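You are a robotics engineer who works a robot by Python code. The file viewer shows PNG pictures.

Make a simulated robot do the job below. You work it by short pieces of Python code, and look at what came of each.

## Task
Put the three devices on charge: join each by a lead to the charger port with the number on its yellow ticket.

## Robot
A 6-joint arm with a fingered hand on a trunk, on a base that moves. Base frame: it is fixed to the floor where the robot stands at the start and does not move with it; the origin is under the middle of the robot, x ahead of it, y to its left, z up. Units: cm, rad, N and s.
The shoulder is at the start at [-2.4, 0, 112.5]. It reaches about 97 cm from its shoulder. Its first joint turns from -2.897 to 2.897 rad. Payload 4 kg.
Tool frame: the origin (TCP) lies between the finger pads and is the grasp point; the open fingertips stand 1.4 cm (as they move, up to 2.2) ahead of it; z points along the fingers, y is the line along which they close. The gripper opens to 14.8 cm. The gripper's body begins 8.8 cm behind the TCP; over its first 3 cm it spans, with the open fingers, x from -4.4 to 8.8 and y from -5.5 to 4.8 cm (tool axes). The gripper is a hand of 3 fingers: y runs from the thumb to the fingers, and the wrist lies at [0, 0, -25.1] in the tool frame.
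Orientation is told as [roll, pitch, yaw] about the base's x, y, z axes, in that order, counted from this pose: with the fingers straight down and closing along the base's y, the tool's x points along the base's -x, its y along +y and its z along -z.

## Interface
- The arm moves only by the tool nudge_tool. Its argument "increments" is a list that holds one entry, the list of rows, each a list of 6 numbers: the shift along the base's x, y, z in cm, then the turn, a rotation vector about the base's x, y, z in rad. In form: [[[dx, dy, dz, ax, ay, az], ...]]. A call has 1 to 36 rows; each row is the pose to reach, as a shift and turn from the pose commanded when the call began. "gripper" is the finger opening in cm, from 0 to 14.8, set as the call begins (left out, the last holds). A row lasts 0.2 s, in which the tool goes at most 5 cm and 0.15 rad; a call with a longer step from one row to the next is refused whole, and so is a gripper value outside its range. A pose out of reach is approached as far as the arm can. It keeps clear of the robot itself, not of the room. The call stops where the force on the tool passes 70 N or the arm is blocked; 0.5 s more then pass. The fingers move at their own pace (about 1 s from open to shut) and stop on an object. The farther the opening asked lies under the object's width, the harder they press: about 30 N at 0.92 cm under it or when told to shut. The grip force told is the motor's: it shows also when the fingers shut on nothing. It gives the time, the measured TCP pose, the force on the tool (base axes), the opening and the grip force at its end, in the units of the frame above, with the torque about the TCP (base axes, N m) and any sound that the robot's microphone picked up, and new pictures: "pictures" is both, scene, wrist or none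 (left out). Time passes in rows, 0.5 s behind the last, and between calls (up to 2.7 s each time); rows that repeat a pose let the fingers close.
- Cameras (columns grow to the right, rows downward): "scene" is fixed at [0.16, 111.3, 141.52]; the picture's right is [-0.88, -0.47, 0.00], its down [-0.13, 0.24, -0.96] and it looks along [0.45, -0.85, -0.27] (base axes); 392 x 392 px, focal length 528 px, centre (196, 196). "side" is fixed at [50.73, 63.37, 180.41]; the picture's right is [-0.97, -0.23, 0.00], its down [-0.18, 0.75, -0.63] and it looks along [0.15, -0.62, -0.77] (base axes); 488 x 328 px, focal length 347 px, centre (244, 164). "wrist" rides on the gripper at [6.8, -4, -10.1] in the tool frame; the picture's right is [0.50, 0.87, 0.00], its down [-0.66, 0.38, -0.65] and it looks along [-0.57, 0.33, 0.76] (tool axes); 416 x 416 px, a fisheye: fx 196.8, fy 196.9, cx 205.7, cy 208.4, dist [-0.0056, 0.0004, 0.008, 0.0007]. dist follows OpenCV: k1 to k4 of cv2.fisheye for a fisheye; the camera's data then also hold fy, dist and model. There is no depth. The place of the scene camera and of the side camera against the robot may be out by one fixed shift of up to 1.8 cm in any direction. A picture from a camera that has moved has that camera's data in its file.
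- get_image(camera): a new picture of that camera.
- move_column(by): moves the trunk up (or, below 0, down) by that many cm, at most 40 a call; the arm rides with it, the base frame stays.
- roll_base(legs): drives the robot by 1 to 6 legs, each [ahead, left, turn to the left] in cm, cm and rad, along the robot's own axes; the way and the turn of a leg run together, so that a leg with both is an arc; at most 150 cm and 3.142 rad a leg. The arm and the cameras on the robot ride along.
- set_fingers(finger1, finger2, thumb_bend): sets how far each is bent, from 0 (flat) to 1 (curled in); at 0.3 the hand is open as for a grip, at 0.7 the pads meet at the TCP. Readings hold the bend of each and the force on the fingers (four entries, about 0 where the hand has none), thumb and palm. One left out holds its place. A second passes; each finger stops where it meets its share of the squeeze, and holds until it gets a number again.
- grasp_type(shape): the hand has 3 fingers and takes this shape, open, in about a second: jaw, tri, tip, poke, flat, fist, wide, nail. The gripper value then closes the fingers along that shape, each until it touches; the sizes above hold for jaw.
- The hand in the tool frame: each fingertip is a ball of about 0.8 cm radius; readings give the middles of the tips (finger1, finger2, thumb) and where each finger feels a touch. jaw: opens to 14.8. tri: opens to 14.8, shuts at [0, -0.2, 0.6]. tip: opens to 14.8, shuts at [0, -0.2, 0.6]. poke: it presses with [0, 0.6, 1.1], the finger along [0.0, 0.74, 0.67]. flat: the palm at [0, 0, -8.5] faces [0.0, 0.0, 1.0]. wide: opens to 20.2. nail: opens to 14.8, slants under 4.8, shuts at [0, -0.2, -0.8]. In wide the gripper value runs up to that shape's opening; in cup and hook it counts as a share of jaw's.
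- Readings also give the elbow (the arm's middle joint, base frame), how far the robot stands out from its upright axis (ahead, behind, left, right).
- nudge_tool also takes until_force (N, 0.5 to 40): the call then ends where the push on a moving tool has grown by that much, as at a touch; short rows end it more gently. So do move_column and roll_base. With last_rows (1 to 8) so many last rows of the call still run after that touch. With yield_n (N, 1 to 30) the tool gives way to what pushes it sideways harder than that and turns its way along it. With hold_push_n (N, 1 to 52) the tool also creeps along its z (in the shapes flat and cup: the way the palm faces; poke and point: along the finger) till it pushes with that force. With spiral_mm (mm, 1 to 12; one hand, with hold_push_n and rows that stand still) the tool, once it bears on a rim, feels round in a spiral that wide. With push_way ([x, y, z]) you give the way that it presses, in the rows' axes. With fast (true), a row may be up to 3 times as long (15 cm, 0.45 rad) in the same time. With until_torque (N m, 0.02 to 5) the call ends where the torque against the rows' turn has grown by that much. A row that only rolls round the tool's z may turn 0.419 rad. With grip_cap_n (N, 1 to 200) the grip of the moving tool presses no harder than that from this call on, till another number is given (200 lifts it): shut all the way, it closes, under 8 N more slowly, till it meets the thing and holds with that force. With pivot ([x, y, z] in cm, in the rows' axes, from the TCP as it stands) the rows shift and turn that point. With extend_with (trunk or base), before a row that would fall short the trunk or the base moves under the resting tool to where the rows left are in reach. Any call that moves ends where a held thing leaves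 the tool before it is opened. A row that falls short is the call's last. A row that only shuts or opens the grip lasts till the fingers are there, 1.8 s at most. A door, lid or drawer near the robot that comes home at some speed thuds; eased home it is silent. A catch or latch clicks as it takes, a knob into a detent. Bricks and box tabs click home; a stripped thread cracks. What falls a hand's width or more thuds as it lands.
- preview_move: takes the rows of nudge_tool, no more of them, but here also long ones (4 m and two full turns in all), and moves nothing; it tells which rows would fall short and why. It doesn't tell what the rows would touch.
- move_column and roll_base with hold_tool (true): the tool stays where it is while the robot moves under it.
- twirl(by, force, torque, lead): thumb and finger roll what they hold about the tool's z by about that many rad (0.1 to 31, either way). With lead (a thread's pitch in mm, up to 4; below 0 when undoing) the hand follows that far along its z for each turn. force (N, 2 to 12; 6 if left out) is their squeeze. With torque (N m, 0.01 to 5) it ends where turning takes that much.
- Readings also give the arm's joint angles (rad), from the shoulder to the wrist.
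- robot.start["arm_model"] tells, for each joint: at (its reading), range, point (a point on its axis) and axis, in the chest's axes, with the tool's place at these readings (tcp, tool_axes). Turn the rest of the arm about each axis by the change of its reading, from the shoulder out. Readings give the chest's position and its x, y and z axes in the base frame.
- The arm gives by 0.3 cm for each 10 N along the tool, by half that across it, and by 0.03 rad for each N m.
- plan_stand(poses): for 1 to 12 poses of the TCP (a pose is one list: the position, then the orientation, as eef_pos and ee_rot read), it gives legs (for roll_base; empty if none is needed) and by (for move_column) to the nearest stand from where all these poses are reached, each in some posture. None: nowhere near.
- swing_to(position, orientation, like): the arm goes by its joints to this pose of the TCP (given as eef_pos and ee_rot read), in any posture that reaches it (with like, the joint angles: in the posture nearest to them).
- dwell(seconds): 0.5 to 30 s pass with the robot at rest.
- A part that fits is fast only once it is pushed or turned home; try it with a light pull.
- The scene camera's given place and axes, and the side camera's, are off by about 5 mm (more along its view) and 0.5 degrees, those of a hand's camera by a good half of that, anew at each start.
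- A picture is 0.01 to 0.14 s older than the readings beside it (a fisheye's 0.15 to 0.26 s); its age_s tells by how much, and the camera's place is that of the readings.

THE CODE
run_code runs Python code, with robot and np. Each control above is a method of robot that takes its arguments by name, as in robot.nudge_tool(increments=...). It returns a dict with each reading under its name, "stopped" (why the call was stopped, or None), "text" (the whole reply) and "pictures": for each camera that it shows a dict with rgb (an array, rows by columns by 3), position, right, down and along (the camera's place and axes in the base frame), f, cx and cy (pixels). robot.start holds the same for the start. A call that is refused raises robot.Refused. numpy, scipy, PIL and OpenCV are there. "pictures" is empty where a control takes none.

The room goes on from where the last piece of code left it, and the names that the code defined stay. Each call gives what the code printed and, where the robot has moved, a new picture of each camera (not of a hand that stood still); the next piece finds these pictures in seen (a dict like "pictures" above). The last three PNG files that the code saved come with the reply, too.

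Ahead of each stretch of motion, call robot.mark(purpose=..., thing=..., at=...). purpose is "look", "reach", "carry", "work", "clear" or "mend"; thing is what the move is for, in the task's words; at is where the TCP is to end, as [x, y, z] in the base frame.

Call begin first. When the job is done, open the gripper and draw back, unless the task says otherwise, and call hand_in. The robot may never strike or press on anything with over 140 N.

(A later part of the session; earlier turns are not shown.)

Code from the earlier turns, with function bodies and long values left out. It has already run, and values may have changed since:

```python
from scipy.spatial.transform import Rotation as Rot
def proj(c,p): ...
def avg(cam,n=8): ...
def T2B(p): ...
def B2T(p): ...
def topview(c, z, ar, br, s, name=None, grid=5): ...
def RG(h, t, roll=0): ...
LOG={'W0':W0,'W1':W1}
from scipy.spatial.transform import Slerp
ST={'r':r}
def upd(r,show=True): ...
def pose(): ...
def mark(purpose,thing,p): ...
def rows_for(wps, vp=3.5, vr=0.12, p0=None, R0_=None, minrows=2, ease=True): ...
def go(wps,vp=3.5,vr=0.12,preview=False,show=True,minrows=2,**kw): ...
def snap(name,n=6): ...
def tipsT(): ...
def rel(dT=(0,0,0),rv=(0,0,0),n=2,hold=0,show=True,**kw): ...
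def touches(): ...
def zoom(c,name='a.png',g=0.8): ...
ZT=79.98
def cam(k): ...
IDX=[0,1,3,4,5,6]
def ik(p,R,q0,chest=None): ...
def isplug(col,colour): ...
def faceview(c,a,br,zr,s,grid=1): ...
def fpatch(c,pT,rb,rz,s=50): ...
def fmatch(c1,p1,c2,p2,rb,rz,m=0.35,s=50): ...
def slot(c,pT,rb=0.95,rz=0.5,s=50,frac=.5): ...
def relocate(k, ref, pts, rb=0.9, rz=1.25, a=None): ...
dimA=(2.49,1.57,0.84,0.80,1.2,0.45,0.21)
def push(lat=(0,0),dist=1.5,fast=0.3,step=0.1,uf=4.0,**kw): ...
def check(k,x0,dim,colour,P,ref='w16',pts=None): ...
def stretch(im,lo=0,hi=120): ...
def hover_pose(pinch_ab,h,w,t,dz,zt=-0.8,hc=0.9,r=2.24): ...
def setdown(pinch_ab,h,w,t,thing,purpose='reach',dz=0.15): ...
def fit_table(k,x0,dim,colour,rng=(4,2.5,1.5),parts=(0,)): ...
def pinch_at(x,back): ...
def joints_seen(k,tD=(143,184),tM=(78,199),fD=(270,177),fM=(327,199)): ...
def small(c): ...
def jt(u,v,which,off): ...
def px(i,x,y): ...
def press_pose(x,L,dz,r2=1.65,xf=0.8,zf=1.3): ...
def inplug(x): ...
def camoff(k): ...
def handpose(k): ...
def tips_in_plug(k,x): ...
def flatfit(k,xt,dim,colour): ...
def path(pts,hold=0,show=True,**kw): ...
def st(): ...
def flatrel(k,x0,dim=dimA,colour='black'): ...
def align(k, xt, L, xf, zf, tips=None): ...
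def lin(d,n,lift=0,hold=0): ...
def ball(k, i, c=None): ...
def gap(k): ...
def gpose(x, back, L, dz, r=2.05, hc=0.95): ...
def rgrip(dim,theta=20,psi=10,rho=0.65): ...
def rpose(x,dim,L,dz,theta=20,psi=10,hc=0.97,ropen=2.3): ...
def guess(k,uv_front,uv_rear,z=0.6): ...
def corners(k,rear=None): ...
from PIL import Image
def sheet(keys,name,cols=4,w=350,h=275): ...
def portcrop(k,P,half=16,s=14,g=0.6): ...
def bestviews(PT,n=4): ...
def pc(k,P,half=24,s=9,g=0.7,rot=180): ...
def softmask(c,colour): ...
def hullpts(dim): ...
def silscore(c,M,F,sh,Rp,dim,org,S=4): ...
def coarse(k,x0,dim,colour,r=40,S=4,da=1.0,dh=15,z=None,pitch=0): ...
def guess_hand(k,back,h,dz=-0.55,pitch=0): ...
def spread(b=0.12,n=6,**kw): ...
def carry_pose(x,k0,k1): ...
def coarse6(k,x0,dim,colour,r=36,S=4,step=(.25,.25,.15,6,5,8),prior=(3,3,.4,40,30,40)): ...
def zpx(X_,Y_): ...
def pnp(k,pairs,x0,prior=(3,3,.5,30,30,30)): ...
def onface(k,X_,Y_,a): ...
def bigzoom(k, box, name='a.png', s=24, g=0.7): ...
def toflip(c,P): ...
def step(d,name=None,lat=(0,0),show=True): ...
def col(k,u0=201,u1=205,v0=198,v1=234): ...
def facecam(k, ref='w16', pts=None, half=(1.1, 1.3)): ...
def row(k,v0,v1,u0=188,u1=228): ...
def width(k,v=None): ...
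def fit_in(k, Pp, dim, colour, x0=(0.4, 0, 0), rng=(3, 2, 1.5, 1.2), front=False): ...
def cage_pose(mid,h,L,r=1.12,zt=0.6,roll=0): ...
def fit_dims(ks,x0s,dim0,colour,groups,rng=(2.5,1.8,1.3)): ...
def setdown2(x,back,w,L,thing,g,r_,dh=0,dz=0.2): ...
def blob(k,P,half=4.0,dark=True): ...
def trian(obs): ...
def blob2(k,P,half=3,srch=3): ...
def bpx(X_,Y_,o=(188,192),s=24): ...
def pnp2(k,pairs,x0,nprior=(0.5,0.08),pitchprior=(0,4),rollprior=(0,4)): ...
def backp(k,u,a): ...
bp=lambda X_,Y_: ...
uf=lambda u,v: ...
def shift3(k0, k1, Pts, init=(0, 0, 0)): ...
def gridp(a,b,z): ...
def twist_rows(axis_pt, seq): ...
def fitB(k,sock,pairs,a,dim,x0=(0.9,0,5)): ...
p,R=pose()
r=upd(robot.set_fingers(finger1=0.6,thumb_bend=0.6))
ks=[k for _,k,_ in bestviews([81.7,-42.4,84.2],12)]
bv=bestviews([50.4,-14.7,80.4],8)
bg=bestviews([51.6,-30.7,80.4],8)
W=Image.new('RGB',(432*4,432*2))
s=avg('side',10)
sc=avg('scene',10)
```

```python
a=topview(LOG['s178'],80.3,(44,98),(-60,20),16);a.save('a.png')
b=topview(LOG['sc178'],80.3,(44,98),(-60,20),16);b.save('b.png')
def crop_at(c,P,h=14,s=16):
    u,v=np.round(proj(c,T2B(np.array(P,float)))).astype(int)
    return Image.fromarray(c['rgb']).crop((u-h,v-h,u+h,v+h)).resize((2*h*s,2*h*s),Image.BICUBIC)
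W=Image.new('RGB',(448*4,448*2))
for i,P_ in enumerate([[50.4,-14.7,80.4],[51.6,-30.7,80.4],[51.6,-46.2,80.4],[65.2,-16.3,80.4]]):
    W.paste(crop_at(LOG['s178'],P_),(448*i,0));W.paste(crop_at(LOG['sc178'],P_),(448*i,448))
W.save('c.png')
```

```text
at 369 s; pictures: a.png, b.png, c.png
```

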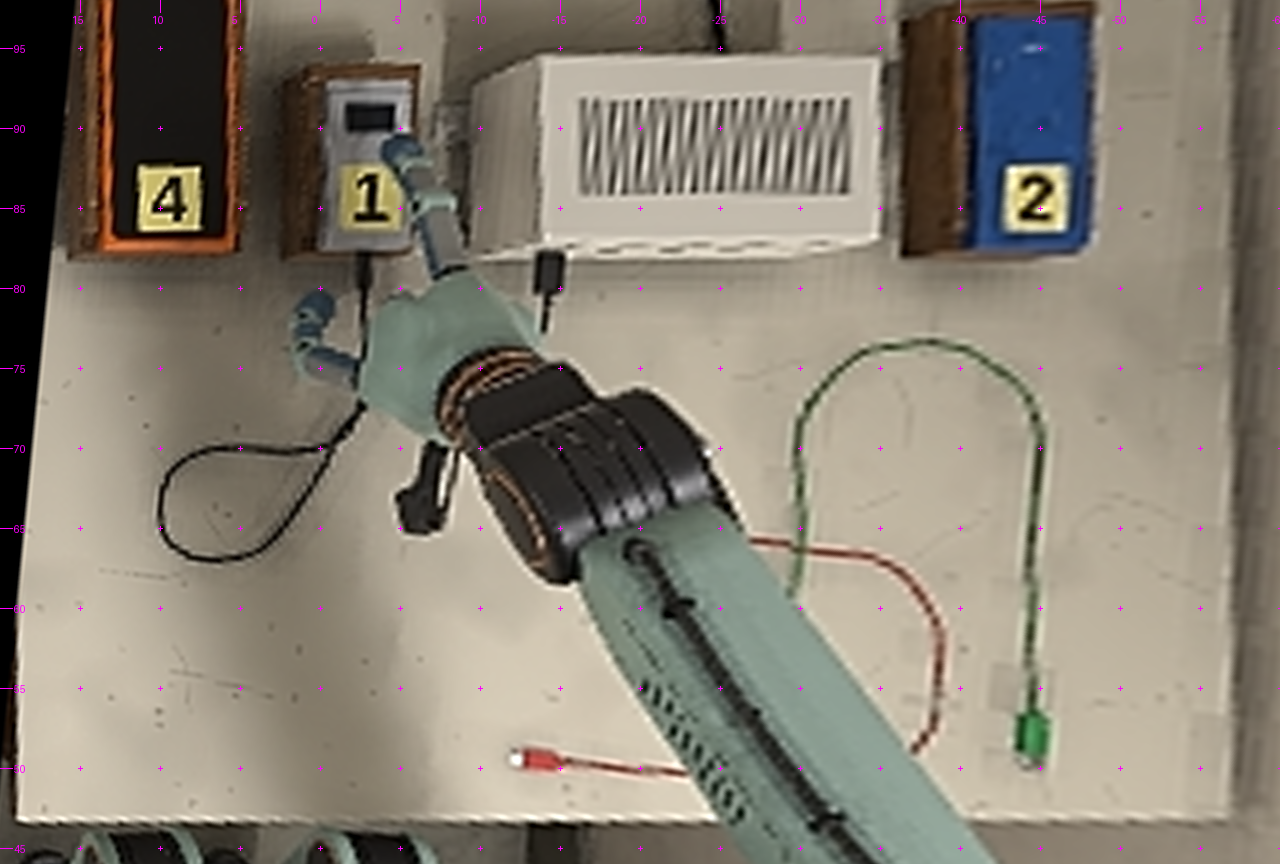

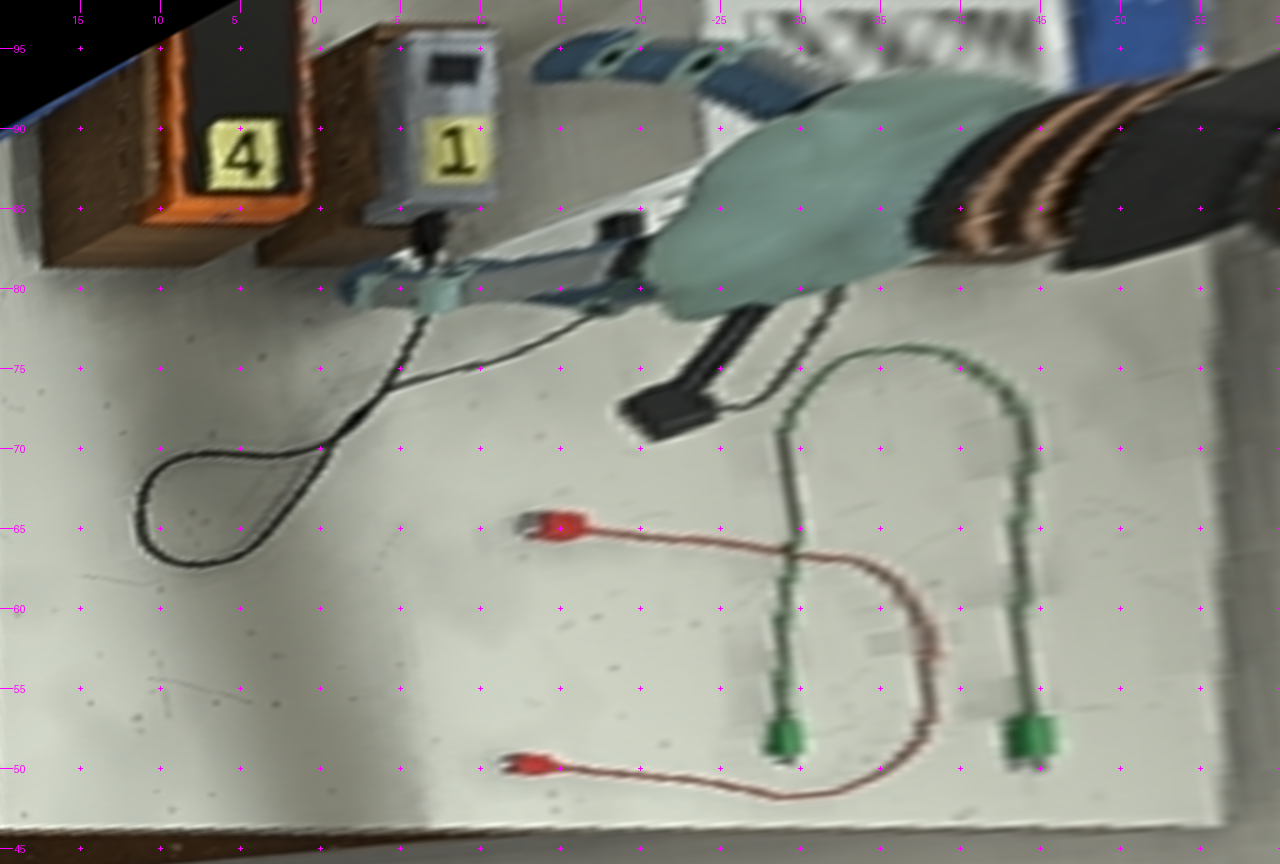

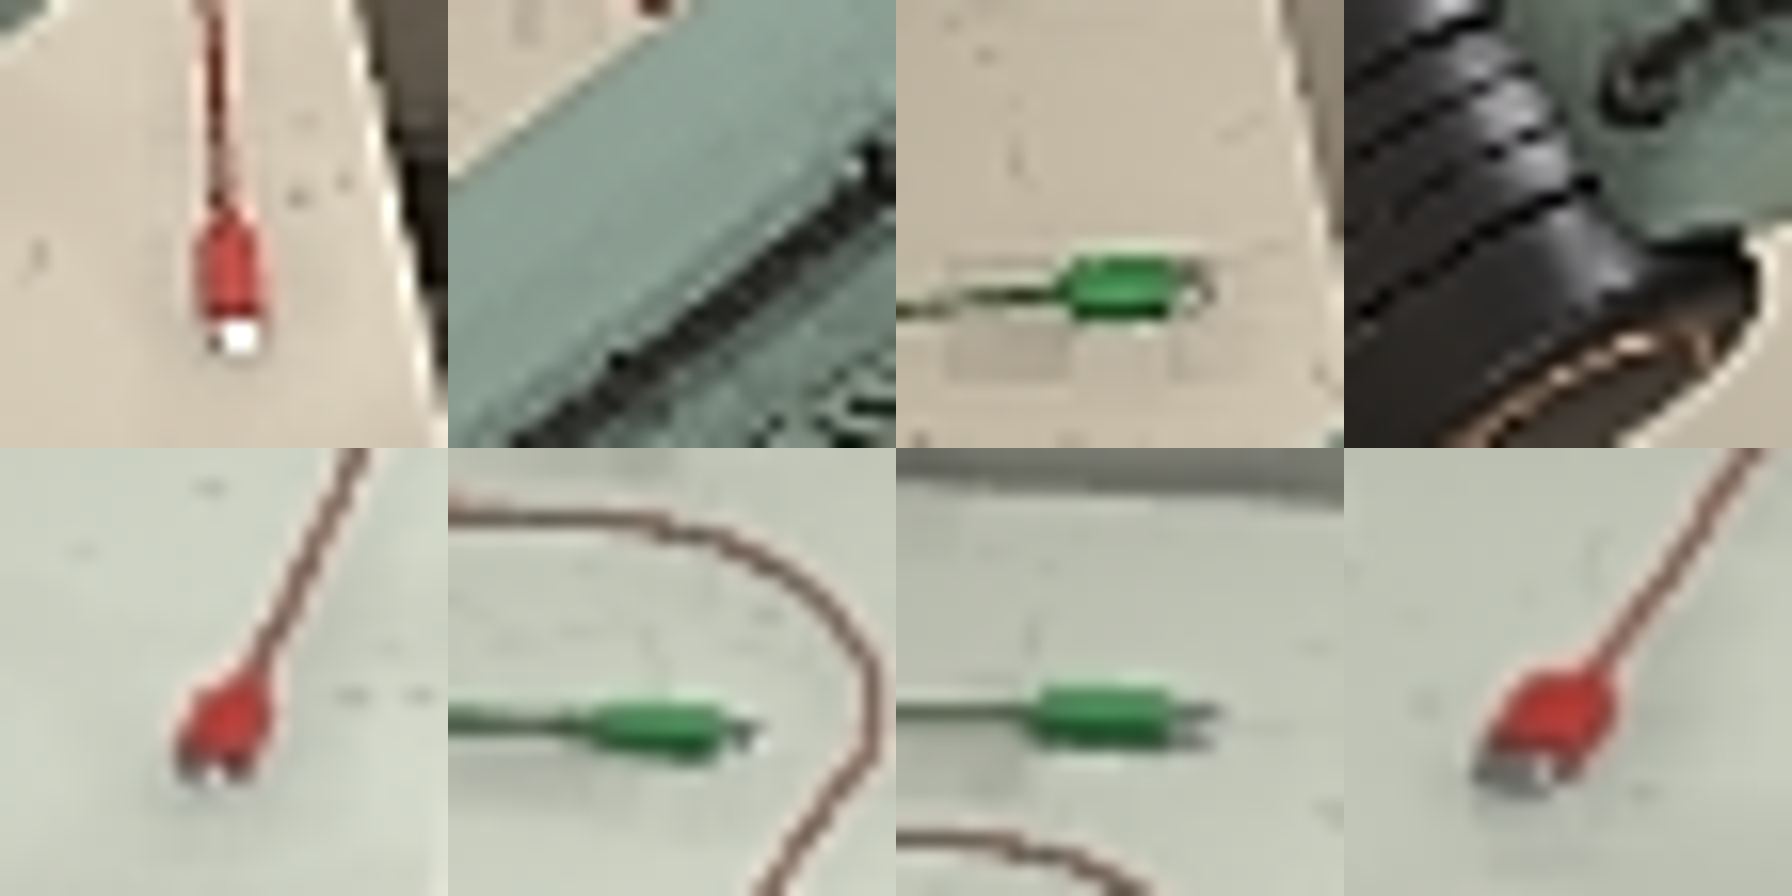

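```python
ks=[]
for k in ['w%d'%i for i in range(146,179)]:
    c=cam(k);d=T2B(np.array([65.2,-16.5,80.4]))-c['position'];dist=np.linalg.norm(d);ang=np.degrees(np.arccos(d@c['along']/dist))
    print(k,round(dist,1),round(ang),np.round(proj(c,T2B(np.array([65.2,-16.5,80.4])))),end=' | ')
print(bestviews([65.2,-16.5,80.4],8))
```

```text
w146 10.6 88 [ 112. -115.] | w147 10.5 87 [ 111. -108.] | w148 11.9 114 [ -16. -399.] | w149 10.4 127 [ 211. -826.] | w150 10.0 128 [ 220. -858.] | w151 10.0 128 [ 220. -859.] | w152 10.7 121 [ 215. -618.] | w153 10.7 121 [ 216. -620.] | w154 15.8 86 [-53.   8.] | w155 15.9 91 [-74. -15.] | w156 15.9 94 [-92. -37.] | w157 16.0 95 [-98. -41.] | w158 16.1 94 [-92. -36.] | w159 16.0 94 [-93. -31.] | w160 16.0 96 [-103.  -49.] | w161 16.0 96 [-103.  -49.] | w162 16.1 96 [-103.  -50.] | w163 16.2 96 [-101.  -46.] | w164 17.1 80 [-43.  56.] | w165 16.9 81 [-46.  51.] | w166 17.2 82 [-48.  47.] | w167 17.3 83 [-52.  44.] | w168 17.3 83 [-52.  44.] | w169 17.4 83 [-53.  39.] | w170 17.4 84 [-57.  35.] | w171 17.4 82 [-50.  47.] | w172 17.2 82 [-49.  49.] | w173 17.2 83 [-53.  42.] | w174 17.2 84 [-57.  37.] | w175 17.4 84 [-59.  35.] | w176 17.4 86 [-63.  27.] | w177 17.5 85 [-58.  32.] | w178 17.5 87 [-68.  26.] | [(np.float64(6.5), 'w46', [248, 65]), (np.float64(6.5), 'w47', [248, 65]), (np.float64(6.5), 'w48', [248, 64]), (np.float64(7.6), 'w45', [250, 54]), (np.float64(8.1), 'w49', [245, 52]), (np.float64(9.1), 'w121', [182, 150]), (np.float64(9.2), 'w122', [183, 159]), (np.float64(9.4), 'w61', [250, 56])]
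at 369 s; pictures: none, as the robot has not moved
```

```python
xr=np.array([65.2,-15.3,84.0])
pe,Rh=hover_pose(pinch_at(xr,1.55),84,1.57,26,2.3)
p,R=pose()
wps=[(p+T2B([-1.5,0,4.0]),R),(T2B([71,-10,90]),RG(50,27)),(pe+[0,0,1.5],RG(82,26)),(pe,Rh)]
go(wps,vp=3.2,vr=0.13,preview=True)
print(B2T(pe))
```

```text
15 would fall short: row 14, 15 (row 14: joint 6 at its end (1 is at the shoulder); short by 1.3 cm and 0.07 rad; another posture of the arm reaches the last pose; with extend_with the robot looks for a place from which the rows are in reach)
fingertips at the last pose, as now bent (base frame): [[64.6, 5.0, 81.9], [65.0, 13.8, 86.0], [69.2, 5.9, 81.9]]
[ 65.16 -15.67  82.95]
at 369 s; pictures: scene, wrist, side
```

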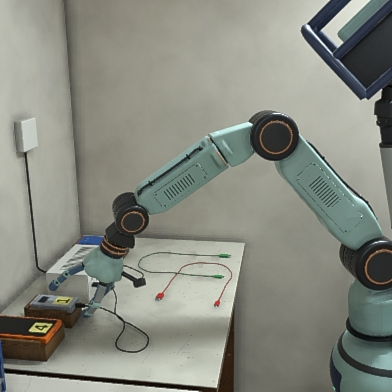

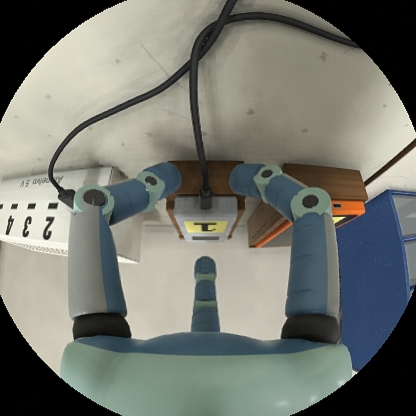

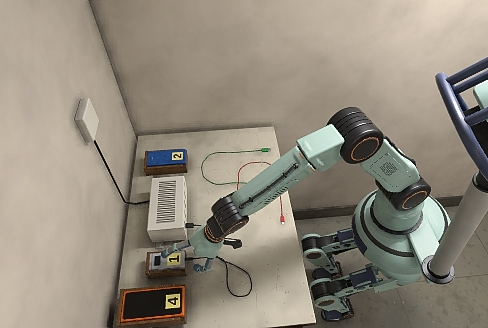

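```python
print(robot.start['arm_model'])
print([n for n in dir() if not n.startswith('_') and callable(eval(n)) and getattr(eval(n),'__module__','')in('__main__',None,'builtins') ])
print(ST['r']['joint angles'],ST['r']['chest position'],ST['r']['chest axes'])
```

```text
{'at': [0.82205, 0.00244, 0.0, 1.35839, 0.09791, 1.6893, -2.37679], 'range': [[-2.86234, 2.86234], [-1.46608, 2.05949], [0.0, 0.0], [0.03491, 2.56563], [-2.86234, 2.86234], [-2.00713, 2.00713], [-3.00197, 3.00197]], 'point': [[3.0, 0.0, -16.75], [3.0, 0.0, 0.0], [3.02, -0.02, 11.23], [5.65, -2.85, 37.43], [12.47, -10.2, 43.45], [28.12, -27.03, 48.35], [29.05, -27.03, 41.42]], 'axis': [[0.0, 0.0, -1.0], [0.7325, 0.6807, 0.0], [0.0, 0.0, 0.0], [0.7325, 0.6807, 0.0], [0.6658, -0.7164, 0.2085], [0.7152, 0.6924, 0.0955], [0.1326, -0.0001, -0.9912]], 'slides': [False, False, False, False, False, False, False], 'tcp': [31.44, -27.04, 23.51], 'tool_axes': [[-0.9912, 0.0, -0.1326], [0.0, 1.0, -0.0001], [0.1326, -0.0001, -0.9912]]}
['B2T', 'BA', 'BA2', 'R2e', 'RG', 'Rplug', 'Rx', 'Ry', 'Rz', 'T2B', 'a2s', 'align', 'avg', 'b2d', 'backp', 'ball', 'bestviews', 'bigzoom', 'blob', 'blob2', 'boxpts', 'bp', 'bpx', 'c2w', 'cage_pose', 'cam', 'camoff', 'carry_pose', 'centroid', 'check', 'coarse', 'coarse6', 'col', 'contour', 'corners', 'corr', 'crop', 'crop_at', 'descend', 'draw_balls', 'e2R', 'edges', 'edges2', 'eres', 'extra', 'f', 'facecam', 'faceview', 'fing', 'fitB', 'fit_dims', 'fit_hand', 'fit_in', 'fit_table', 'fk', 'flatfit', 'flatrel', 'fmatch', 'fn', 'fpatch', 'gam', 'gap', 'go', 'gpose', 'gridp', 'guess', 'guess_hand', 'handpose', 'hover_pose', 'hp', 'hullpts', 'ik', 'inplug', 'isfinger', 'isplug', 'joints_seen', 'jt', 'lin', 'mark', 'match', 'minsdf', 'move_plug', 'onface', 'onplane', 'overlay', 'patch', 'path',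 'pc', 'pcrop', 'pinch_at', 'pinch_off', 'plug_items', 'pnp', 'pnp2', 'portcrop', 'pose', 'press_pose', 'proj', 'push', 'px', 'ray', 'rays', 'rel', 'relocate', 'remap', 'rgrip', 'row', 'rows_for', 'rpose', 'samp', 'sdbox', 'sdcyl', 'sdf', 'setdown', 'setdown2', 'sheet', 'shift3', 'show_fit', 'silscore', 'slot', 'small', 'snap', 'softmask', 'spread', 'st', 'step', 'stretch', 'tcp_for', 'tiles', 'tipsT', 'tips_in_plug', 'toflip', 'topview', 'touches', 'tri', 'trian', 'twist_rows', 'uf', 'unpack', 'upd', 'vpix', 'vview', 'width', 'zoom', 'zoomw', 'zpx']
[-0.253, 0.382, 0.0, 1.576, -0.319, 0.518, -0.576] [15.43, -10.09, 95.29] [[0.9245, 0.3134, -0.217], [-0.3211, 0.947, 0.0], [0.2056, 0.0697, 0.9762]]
at 369 s; pictures: none, as the robot has not moved
```

```python
q0=np.array(ST['r']['joint angles'])
def track(wps,q,p0=None,R0_=None,n=12,verbose=True):
    if p0 is None:p0,R0_=pose()
    out=[]
    for (p1,R1) in wps:
        sl=Slerp([0,1],Rot.from_matrix([R0_,R1]));qs=[]
        for t in np.linspace(0,1,n+1)[1:]:
            q,e=ik(p0+(p1-p0)*t,sl(t).as_matrix(),q);qs.append(q)
        qs=np.array(qs)
        if verbose:print(B2T(p1).round(1),q[IDX].round(2),'err %.2f'%e,'min|q5| %.2f'%np.abs(qs[:,5]).min(),'max step %.2f'%np.abs(np.diff(qs,axis=0)).max())
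        p0,R0_=p1,R1;out.append(q)
    return out
print('red A');track([(T2B([71,-10,90]),RG(50,27)),(T2B([65.1,-15.7,80.7]),RG(84,26)),(T2B([70,-20,86]),RG(45,26)),(T2B([80.5,-24,84]),RG(0,27))],q0)
for L in (10,15,20):
    print('red A lean',L);track([(T2B([71,-10,90]),RG(50,27)),(T2B([65.1,-15.7,80.7]),RG(84,L))],q0)
print('green A');track([(T2B([80.5,-24,84]),RG(0,27)),(T2B([65,-36,90]),RG(-90,26)),(T2B([52.5,-46.2,80.7]),RG(-179,26)),(T2B([65,-36,88]),RG(-90,26)),(T2B([80.5,-17,84]),RG(0,27))],q0)
print('green C');track([(T2B([80.5,-17,84]),RG(0,27)),(T2B([65,-26,90]),RG(-90,26)),(T2B([52.5,-30.7,80.7]),RG(-179,26)),(T2B([65,-36,88]),RG(-90,26)),(T2B([80.5,-42.4,84]),RG(0,27))],q0)
print('red C');track([(T2B([80.5,-42,84]),RG(0,27)),(T2B([65,-26,90]),RG(45,26)),(T2B([50.4,-15,80.7]),RG(85,26)),(T2B([65,-3,88]),RG(45,26)),(T2B([80.5,10,84]),RG(0,27))],q0)
```

```text
red A
[ 71. -10.  90.] [ 0.09  0.19  1.72  0.57  0.81 -2.36] err 0.00 min|q5| 0.48 max step 0.18
[ 65.1 -15.7  80.7] [ 0.25  0.36  1.76  0.62  0.98 -3.15] err 0.00 min|q5| 0.82 max step 0.08
[ 70. -20.  86.] [ 0.29  0.25  1.76  0.66  0.8  -2.55] err 0.00 min|q5| 0.80 max step 0.06
[ 80.5 -24.   84. ] [ 0.18  0.41  1.54  0.23  0.52 -1.39] err 0.00 min|q5| 0.52 max step 0.13
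red A lean 10
[ 71. -10.  90.] [ 0.09  0.19  1.72  0.57  0.81 -2.36] err 0.00 min|q5| 0.48 max step 0.18
[ 65.1 -15.7  80.7] [ 0.11  0.31  1.76  0.26  0.88 -2.79] err 0.00 min|q5| 0.82 max step 0.04
red A lean 15
[ 71. -10.  90.] [ 0.09  0.19  1.72  0.57  0.81 -2.36] err 0.00 min|q5| 0.48 max step 0.18
[ 65.1 -15.7  80.7] [ 0.15  0.32  1.76  0.38  0.9  -2.92] err 0.00 min|q5| 0.82 max step 0.05
red A lean 20
[ 71. -10.  90.] [ 0.09  0.19  1.72  0.57  0.81 -2.36] err 0.00 min|q5| 0.48 max step 0.18
[ 65.1 -15.7  80.7] [ 0.2   0.33  1.76  0.49  0.93 -3.03] err 0.00 min|q5| 0.82 max step 0.06
green A
[ 80.5 -24.   84. ] [ 0.18  0.41  1.54  0.23  0.52 -1.39] err 0.00 min|q5| 0.47 max step 0.07
[ 65. -36.  90.] [ 0.22  0.25  1.63 -0.48  1.    0.56] err 0.00 min|q5| 0.48 max step 0.24
[ 52.5 -46.2  80.7] [ 0.59  0.55  1.45 -0.14  1.34  1.53] err 0.00 min|q5| 1.04 max step 0.10
[ 65. -36.  88.] [ 0.22  0.27  1.66 -0.49  0.96  0.59] err 0.00 min|q5| 0.96 max step 0.10
[ 80.5 -17.   84. ] [ 0.04  0.39  1.58  0.06  0.49 -1.14] err 0.00 min|q5| 0.47 max step 0.22
green C
[ 80.5 -17.   84. ] [ 0.04  0.39  1.58  0.06  0.49 -1.14] err 0.00 min|q5| 0.48 max step 0.05
[ 65. -26.  90.] [ 0.    0.21  1.68 -0.52  1.09  0.77] err 0.00 min|q5| 0.48 max step 0.25
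[ 52.5 -30.7  80.7] [ 0.33  0.37  1.73 -0.09  1.26  1.78] err 0.00 min|q5| 1.12 max step 0.10
[ 65. -36.  88.] [ 0.22  0.27  1.66 -0.49  0.96  0.59] err 0.00 min|q5| 0.96 max step 0.13
[ 80.5 -42.4  84. ] [ 0.49  0.58  1.26  0.48  0.72 -1.81] err 0.00 min|q5| 0.53 max step 0.26
red C
[ 80.5 -42.   84. ] [ 0.49  0.58  1.27  0.47  0.72 -1.81] err 0.00 min|q5| 0.47 max step 0.13
[ 65. -26.  90.] [ 0.46  0.15  1.82  0.67  0.94 -2.67] err 0.00 min|q5| 0.72 max step 0.09
[ 50.4 -15.   80.7] [ 0.33  0.08  2.25  0.7   0.86 -3.4 ] err 0.00 min|q5| 0.86 max step 0.07
[65. -3. 88.] [-0.11  0.06  1.98  0.49  0.58 -2.11] err 0.00 min|q5| 0.58 max step 0.14
[80.5 10.  84. ] [-0.45  0.54  1.33 -0.46  0.68 -0.33] err 0.00 min|q5| 0.46 max step 0.18
at 369 s; pictures: none, as the robot has not moved
```

```python
cp=np.array(ST['r']['chest position']);cR=np.array(ST['r']['chest axes']).T
print(B2T(cp),B2T(np.array([21.29,-8.08,0])))
qa=np.array([0.25,0.36,0,1.76,0.62,0.98,-3.15])
for da,db in ((0,0),(0,-8),(0,-10),(0,-12),(-5,-10),(-5,-12)):
    ch=(cp+T2B([da,db,0]),cR);o=[]
    for P_,h,L in (([65.1,-15.7,80.7],84,26),([50.4,-14.2,80.7],87,26),([50.4,-14.2,80.7],87,20),([50.4,-14.2,80.7],80,20)):
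        q,e=ik(T2B(P_),RG(h,L),qa,ch);o.append(q[6].round(2))
    q,e=ik(T2B([80.5,10,84]),RG(0,27),q0,ch)
    print(da,db,o,'dev4',q[IDX].round(2),round(e,2))
Image.fromarray(LOG['s178']['rgb']).resize((1464,984),Image.BICUBIC).save('a.png')
Image.fromarray(LOG['sc178']['rgb']).resize((1176,1176),Image.BICUBIC).save('b.png')
```

```text
[ 11.29 -14.57  95.29] [ 17.49 -14.59   0.  ]
0 0 [np.float64(-3.15), np.float64(-3.4), np.float64(-3.25), np.float64(-3.17)] dev4 [-0.45  0.54  1.33 -0.46  0.68 -0.33] 0.0
0 -8 [np.float64(-3.02), np.float64(-3.23), np.float64(-3.03), np.float64(-2.94)] dev4 [-0.57  0.66  1.13 -0.5   0.81 -0.23] 0.0
0 -10 [np.float64(-2.98), np.float64(-3.18), np.float64(-2.96), np.float64(-2.87)] dev4 [-0.6   0.7   1.06 -0.5   0.84 -0.22] 0.0
0 -12 [np.float64(-2.95), np.float64(-3.13), np.float64(-2.9), np.float64(-2.8)] dev4 [-0.63  0.74  0.99 -0.5   0.89 -0.21] 0.0
-5 -10 [np.float64(-2.91), np.float64(-3.12), np.float64(-2.92), np.float64(-2.83)] dev4 [-0.56  0.88  0.71 -0.41  0.99 -0.36] 0.0
-5 -12 [np.float64(-2.88), np.float64(-3.07), np.float64(-2.87), np.float64(-2.77)] dev4 [-0.59  0.94  0.58 -0.41  1.05 -0.37] 0.0
at 369 s; pictures: a.png, b.png
```

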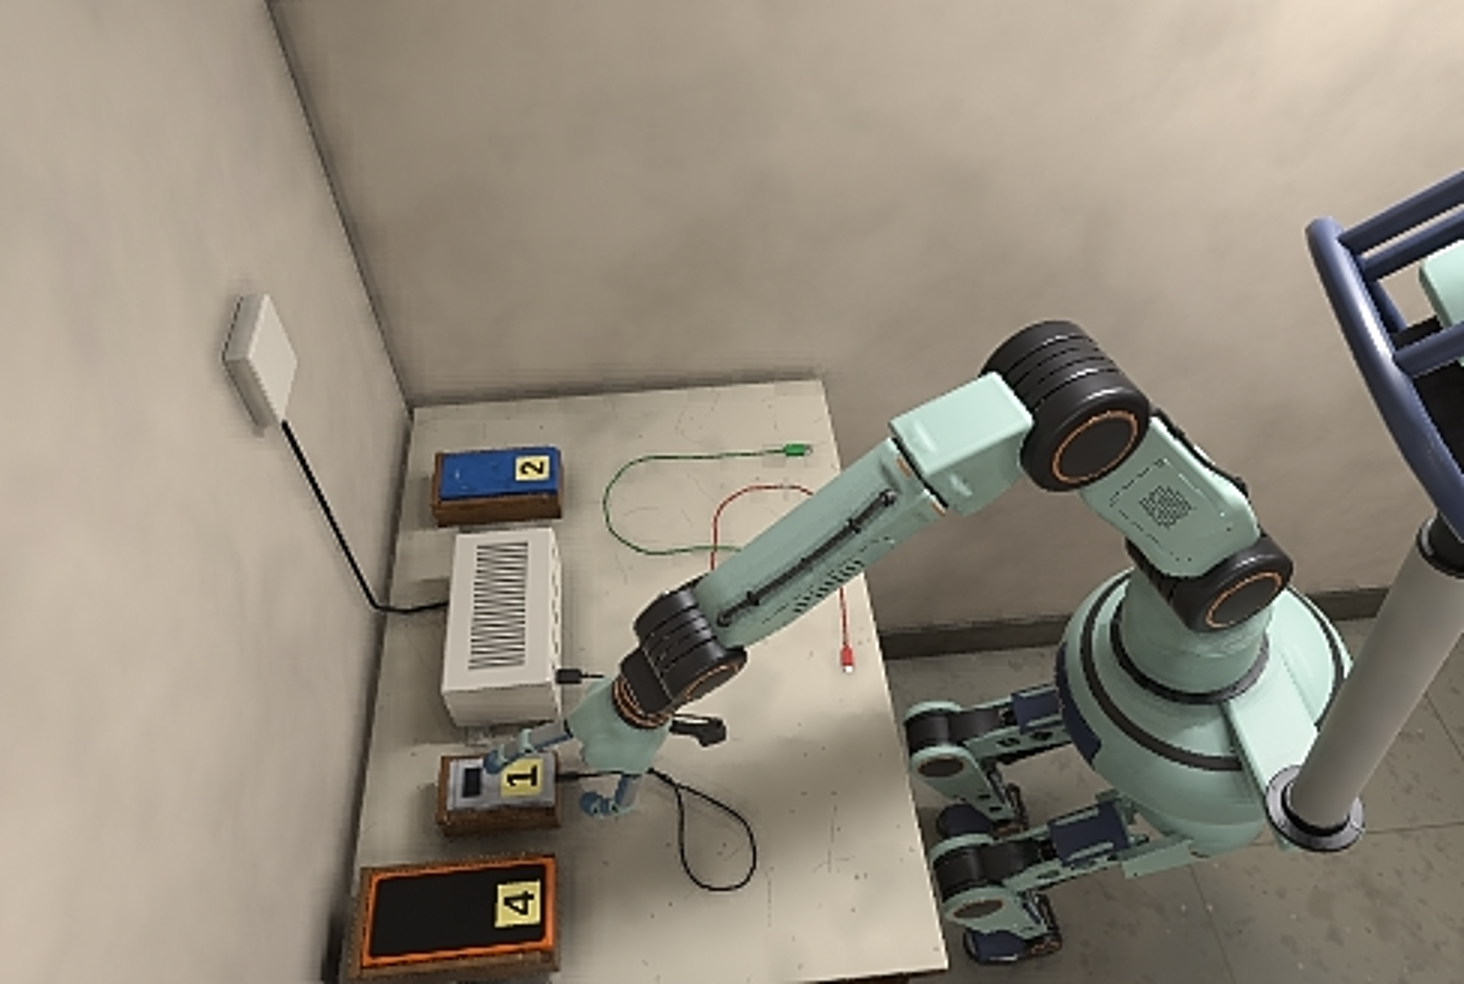

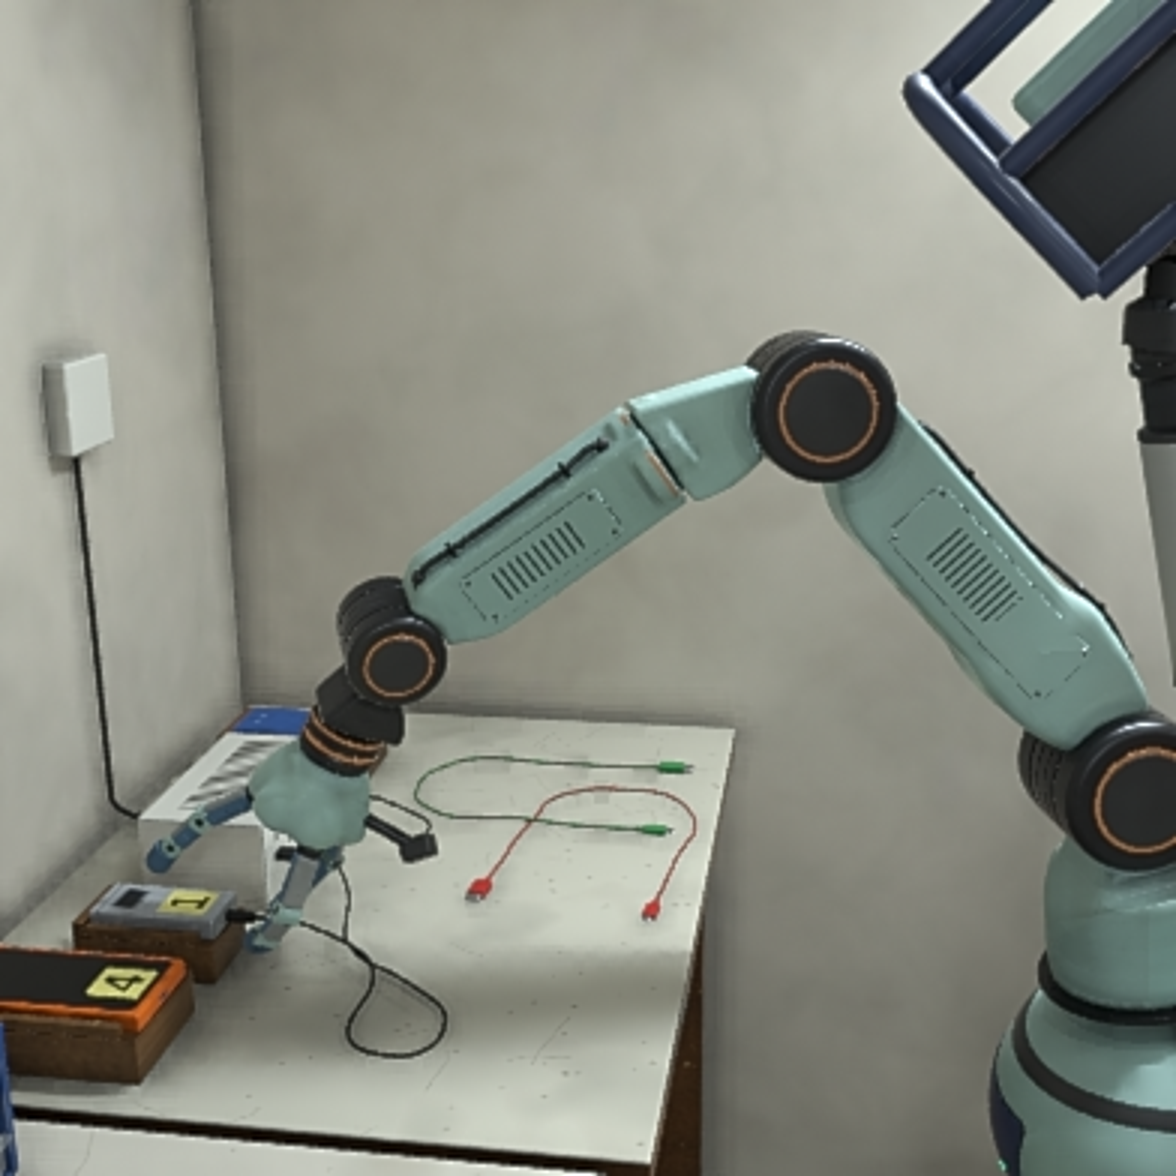

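```python
p,R=pose()
pe=T2B([71,-4,92.5])
mark('clear','black lead, barrel plug',pe)
r=go([(p+T2B([-1.5,0,4.0]),R),(pe,RG(50,26))],vp=3.0,vr=0.12,gripper=3.0)
xr=np.array([65.2,-15.3,84.0])
pe,Rh=hover_pose(pinch_at(xr,1.55),82,1.57,25,2.3)
mark('reach','red lead, USB plug',pe)
r=upd(robot.roll_base(legs=[[-3,-10.5,0]]))
print(r['text'])
c=snap('w179',6)
```

```text
t 372.0 stop None TCP_T [70.97 -3.91 92.49] rot [0.241, -0.393, 0.634] F_T [0.98 0.08 0.6 ] tq [0.01, 0.04, 0.0]
   bend [0.67, 0.67, 0.55] ff [0.1, 0.0, 0.0, 0.1, 0.0, 0.1] tips [[1.89, 1.08, -0.81], [-1.88, 1.06, -0.81], [0.03, -2.28, -0.88]] gf 0.0 q [-0.052, 0.159, 0.0, 1.686, 0.449, 0.812, -2.145]
    {"joints allow a turn about the tool's z of": [5.061, -0.873]}
t 373.8 stop None TCP_T [ 67.89 -14.56  92.65] rot [0.242, -0.391, 0.634] F_T [ 0.32 -0.   -0.1 ] tq [0.01, 0.03, 0.02]
   bend [0.67, 0.67, 0.55] ff [0.0, 0.0, 0.1, 0.1, 0.1, 0.1] tips [[2.06, 1.12, -0.75], [-2.02, 1.26, -0.76], [0.03, -2.28, -0.88]] gf 0.1 q [-0.052, 0.159, 0.0, 1.684, 0.447, 0.813, -2.143]
t: 373.8
eef_pos: [68.92, 8.4, 92.65]
ee_rot: [0.242, -0.391, 0.634]
contact_force: [0.3, 0.1, -0.1]
wrist_torque: [0.01, 0.03, 0.02]
gripper_width: 2.83
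gripper_force: 0.1
shape: nail
bend: [0.67, 0.67, 0.55]
finger forces: [0.0, 0.0, 0.1, 0.1, 0.1, 0.1]
fingertips: [[2.06, 1.12, -0.75], [-2.02, 1.26, -0.76], [0.03, -2.28, -0.88]]
joint angles: [-0.052, 0.159, 0.0, 1.684, 0.447, 0.813, -2.143]
elbow: [34.84, -13.92, 128.28]
trunk travel left (down, up): [-9.7, 22.0]
robot x, y, heading: [22.08, -19.01, 0.328]
stands out: [57.3, 31.7, 34.7, 26.0]
chest position: [16.07, -21.08, 95.2]
chest axes: [[0.9244, 0.3136, -0.217], [-0.3212, 0.947, 0.0002], [0.2056, 0.0695, 0.9762]]
at 374 s; pictures: scene, wrist, side
```

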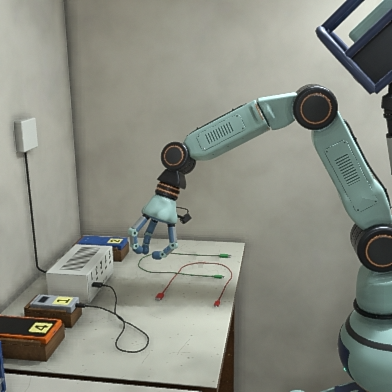

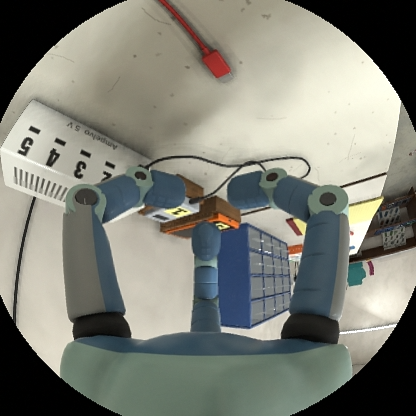

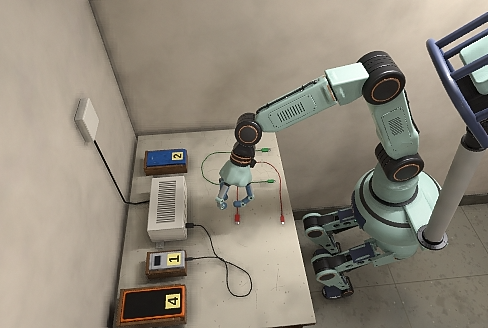

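```python
x=coarse('w179',[65.2,-15.3,84],dimA,'red')
x,im=fit_table('w179',x,dimA,'red');im.save('a.png')
xr=x
f=faceview(cam('w179'),81.66,(-31,-10),(80,89),60);f.save('b.png')
pe,Rh=hover_pose(pinch_at(xr,1.55),xr[2]-2,1.57,25,2.3)
go([(pe,Rh)],vp=2.5,vr=0.12,preview=True)
q,e=ik(pe-[0,0,2.3],Rh,np.array(ST['r']['joint angles']));print(q)
```

```text
coarse [ 65.17 -15.38  83.37] 227.20266723632812
w179 shoulder,heading [ 65.17 -15.3   84.11] rms 0.59 65
7 every row is in reach
fingertips at the last pose, as now bent (base frame): [[65.1, 4.6, 83.1], [66.4, 8.1, 84.5], [69.0, 5.4, 83.1]]
[ 0.01  0.38  0.    1.7   0.58  0.88 -2.88]
at 374 s; pictures: scene, wrist, side, a.png, b.png
```

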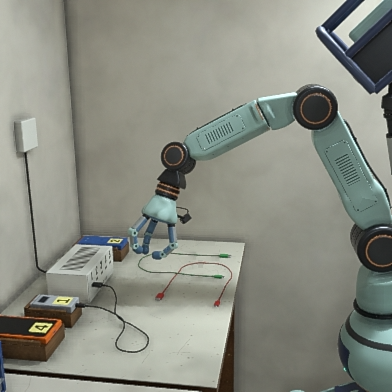

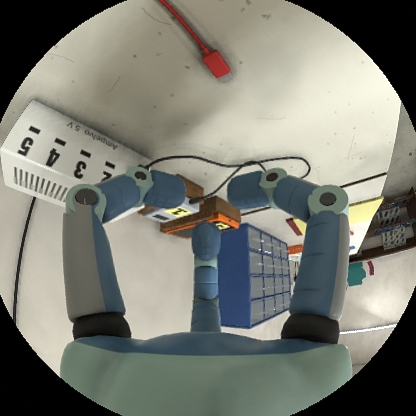

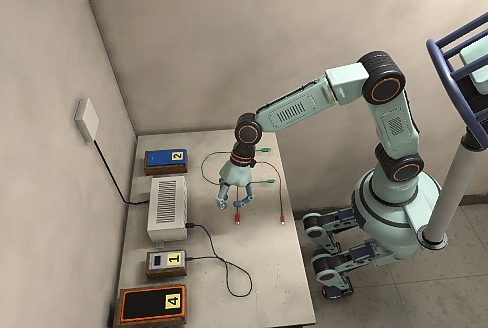

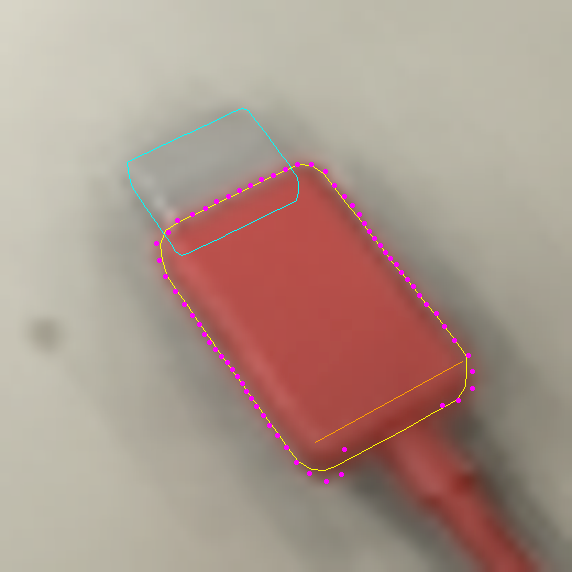

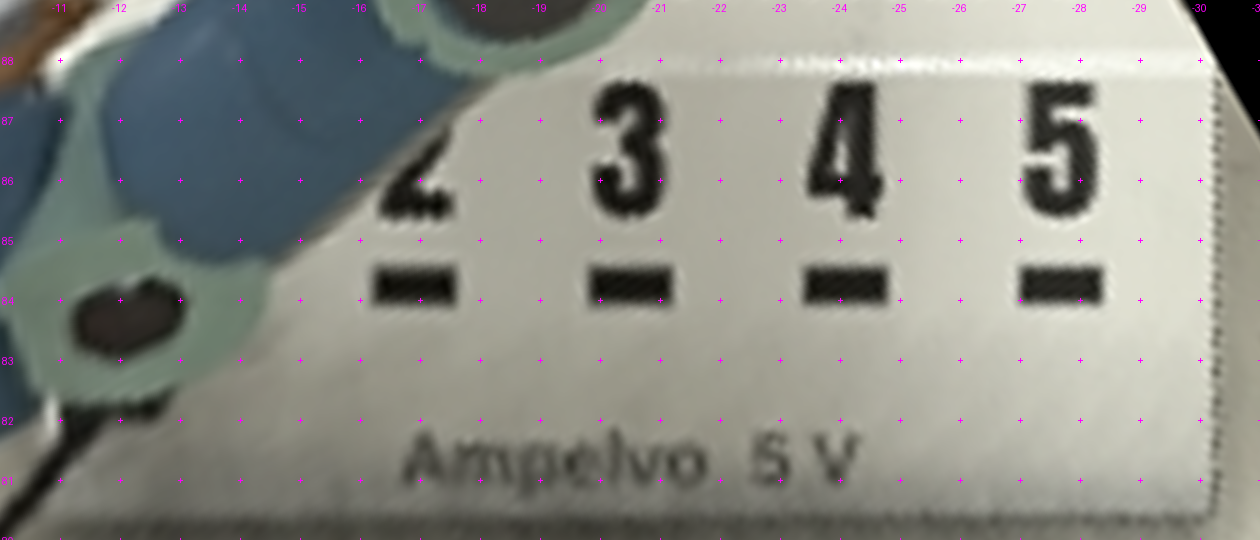

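```python
pe,Rh=hover_pose(pinch_at(xr,1.55),xr[2]-0.5,1.57,26,0.25,r=2.28)
mark('reach','red lead, USB plug',pe-[0,0,0.25])
rows=rows_for([(pe+[0,0,2.2],Rh)],2.5,0.12)
last=np.array(rows[-1]);rows=rows[:-1]+[list(last+[0,0,-d,0,0,0]) for d in (0.2,0.9,1.5,1.95,2.2)]
rows=[[float(v) for v in q] for q in rows]
print(np.round(rows,2))
r=upd(robot.nudge_tool(increments=[rows]))
st();print(tipsT(),touches())
snap('w180');zoom(LOG['w180'],'a.png')
x,im=fit_table('w180',xr,dimA,'red');im.save('b.png')
print(tips_in_plug('w180',[x[0],x[1],ZT+.42,x[2],0,0]))
```

```text
[[ -0.13  -0.12  -0.57  -0.    -0.     0.04]
 [ -0.45  -0.39  -1.91  -0.    -0.     0.12]
 [ -0.89  -0.78  -3.82  -0.    -0.     0.23]
 [ -1.34  -1.17  -5.72  -0.    -0.     0.35]
 [ -1.78  -1.57  -7.63  -0.    -0.     0.47]
 [ -2.09  -1.84  -8.97  -0.    -0.     0.55]
 [ -2.23  -1.96  -9.74  -0.    -0.     0.59]
 [ -2.23  -1.96 -10.44  -0.    -0.     0.59]
 [ -2.23  -1.96 -11.04  -0.    -0.     0.59]
 [ -2.23  -1.96 -11.49  -0.    -0.     0.59]
 [ -2.23  -1.96 -11.74  -0.    -0.     0.59]]
t 376.3 stop None TCP_T [ 65.17 -15.75  80.78] rot [0.235, -0.387, 1.222] F_T [-0.41 -0.28  0.2 ] tq [0.03, 0.02, 0.0]
   bend [0.67, 0.67, 0.55] ff [0.1, 0.1, 0.0, 0.0, 0.0, 0.0] tips [[2.06, 1.12, -0.75], [-2.02, 1.26, -0.76], [0.03, -2.28, -0.88]] gf 0.0 q [0.024, 0.382, 0.0, 1.695, 0.595, 0.897, -2.927]
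    {"joints allow a turn about the tool's z of": [5.934, 0.0]}
   dist 3.96 r [2.34 2.38 2.28]
[[ 63.02 -16.95  80.92]
 [ 65.29 -13.94  82.5 ]
 [ 66.95 -17.4   81.07]] []
w180 shoulder,heading [ 65.09 -15.64  83.78] rms 0.73 63
[[-1.6   2.02  0.46]
 [ 1.63  0.09  2.04]
 [-1.61 -1.94  0.61]]
at 376 s; pictures: scene, wrist, side, a.png, b.png
```

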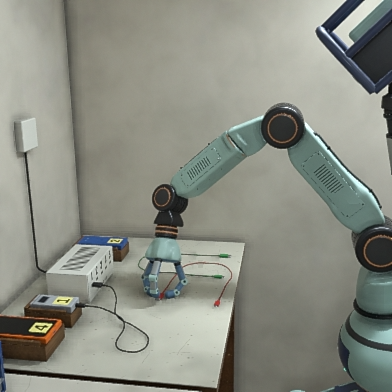

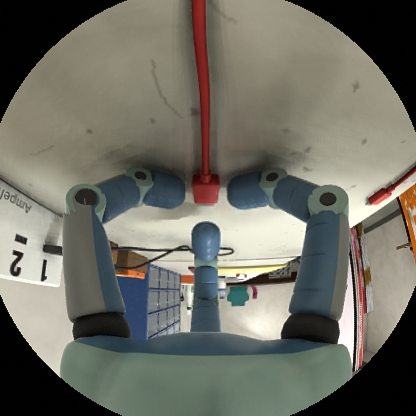

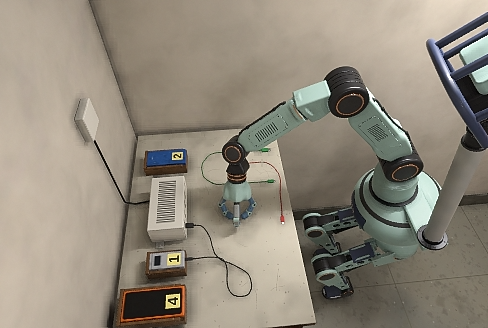

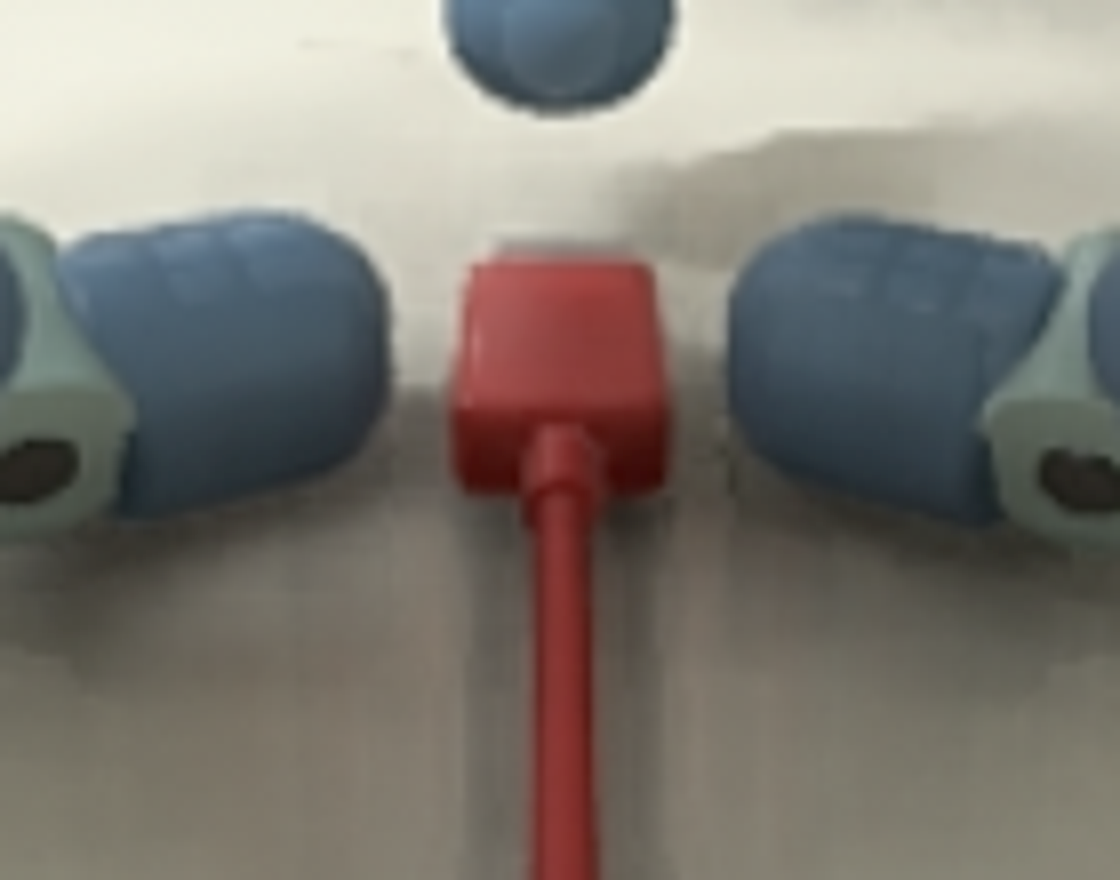

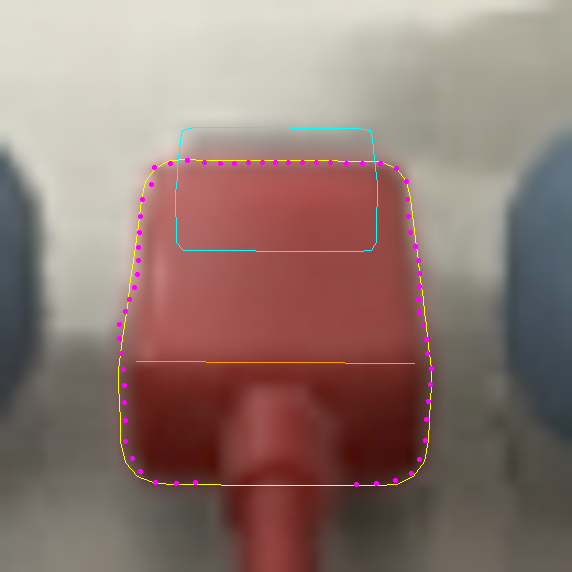

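```python
r=rel((-0.01,-0.12,-0.1),n=1,hold=3,hold_push_n=3,push_way=[0,0,-1]);print(tipsT(),touches())
if not r['stopped']:
    r=rel(n=8,gripper=1.1,grip_cap_n=8,hold_push_n=3,push_way=[0,0,-1]);st();print(tipsT(),touches())
snap('w181');zoom(LOG['w181'],'a.png')
```

```text
t 377.5 stop None TCP_T [ 65.19 -15.81  80.59] rot [0.231, -0.388, 1.225] F_T [-0.15  0.48  3.  ] tq [-0.02, -0.03, 0.02]
   bend [0.67, 0.67, 0.55] ff [1.3, 0.0, 0.1, 0.0, 2.0, 0.0] tips [[1.92, 1.26, -0.7], [-2.02, 1.26, -0.76], [0.01, -2.13, -0.83]] gf 0.1 q [0.026, 0.382, 0.0, 1.696, 0.595, 0.894, -2.93]
    {'mean force': [0.53, 0.15, 2.83], 'touch': [[2.4, 0.96, -0.13], None, [0.52, -2.62, -0.2]], "joints allow a turn about the tool's z of": [5.934, 0.0]}
[[ 63.01 -16.81  80.76]
 [ 65.3  -14.    82.31]
 [ 66.87 -17.33  80.88]] [[63.01, -17.08, 80.0], None, [67.0, -17.7, 80.02]]
t 379.6 stop None TCP_T [ 65.23 -15.89  80.4 ] rot [0.234, -0.388, 1.223] F_T [-0.29 -0.53  3.3 ] tq [-0.03, -0.04, 0.0]
   bend [0.71, 0.75, 0.58] ff [7.6, 0.1, 0.1, 0.0, 9.1, 0.1] tips [[1.33, 1.01, -0.95], [-0.72, 0.43, -1.18], [0.01, -1.69, -0.84]] gf 8.0 q [0.026, 0.384, 0.0, 1.698, 0.599, 0.89, -2.934]
    {'mean force': [0.08, -0.07, 2.23], 'touch': [[1.08, 0.37, -0.3], None, [0.38, -1.27, -0.23]], "joints allow a turn about the tool's z of": [5.934, 0.0]}
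   dist 3.01 r [1.67 0.84 1.69] n0 [-0.25 -0.64  0.65] n2 [0.37 0.42 0.61]
[[ 63.58 -16.71  80.97]
 [ 65.24 -15.65  81.83]
 [ 66.55 -17.18  80.79]] [[64.28, -16.6, 80.34], None, [66.02, -16.95, 80.19]]
at 380 s; pictures: scene, wrist, side, a.png
```

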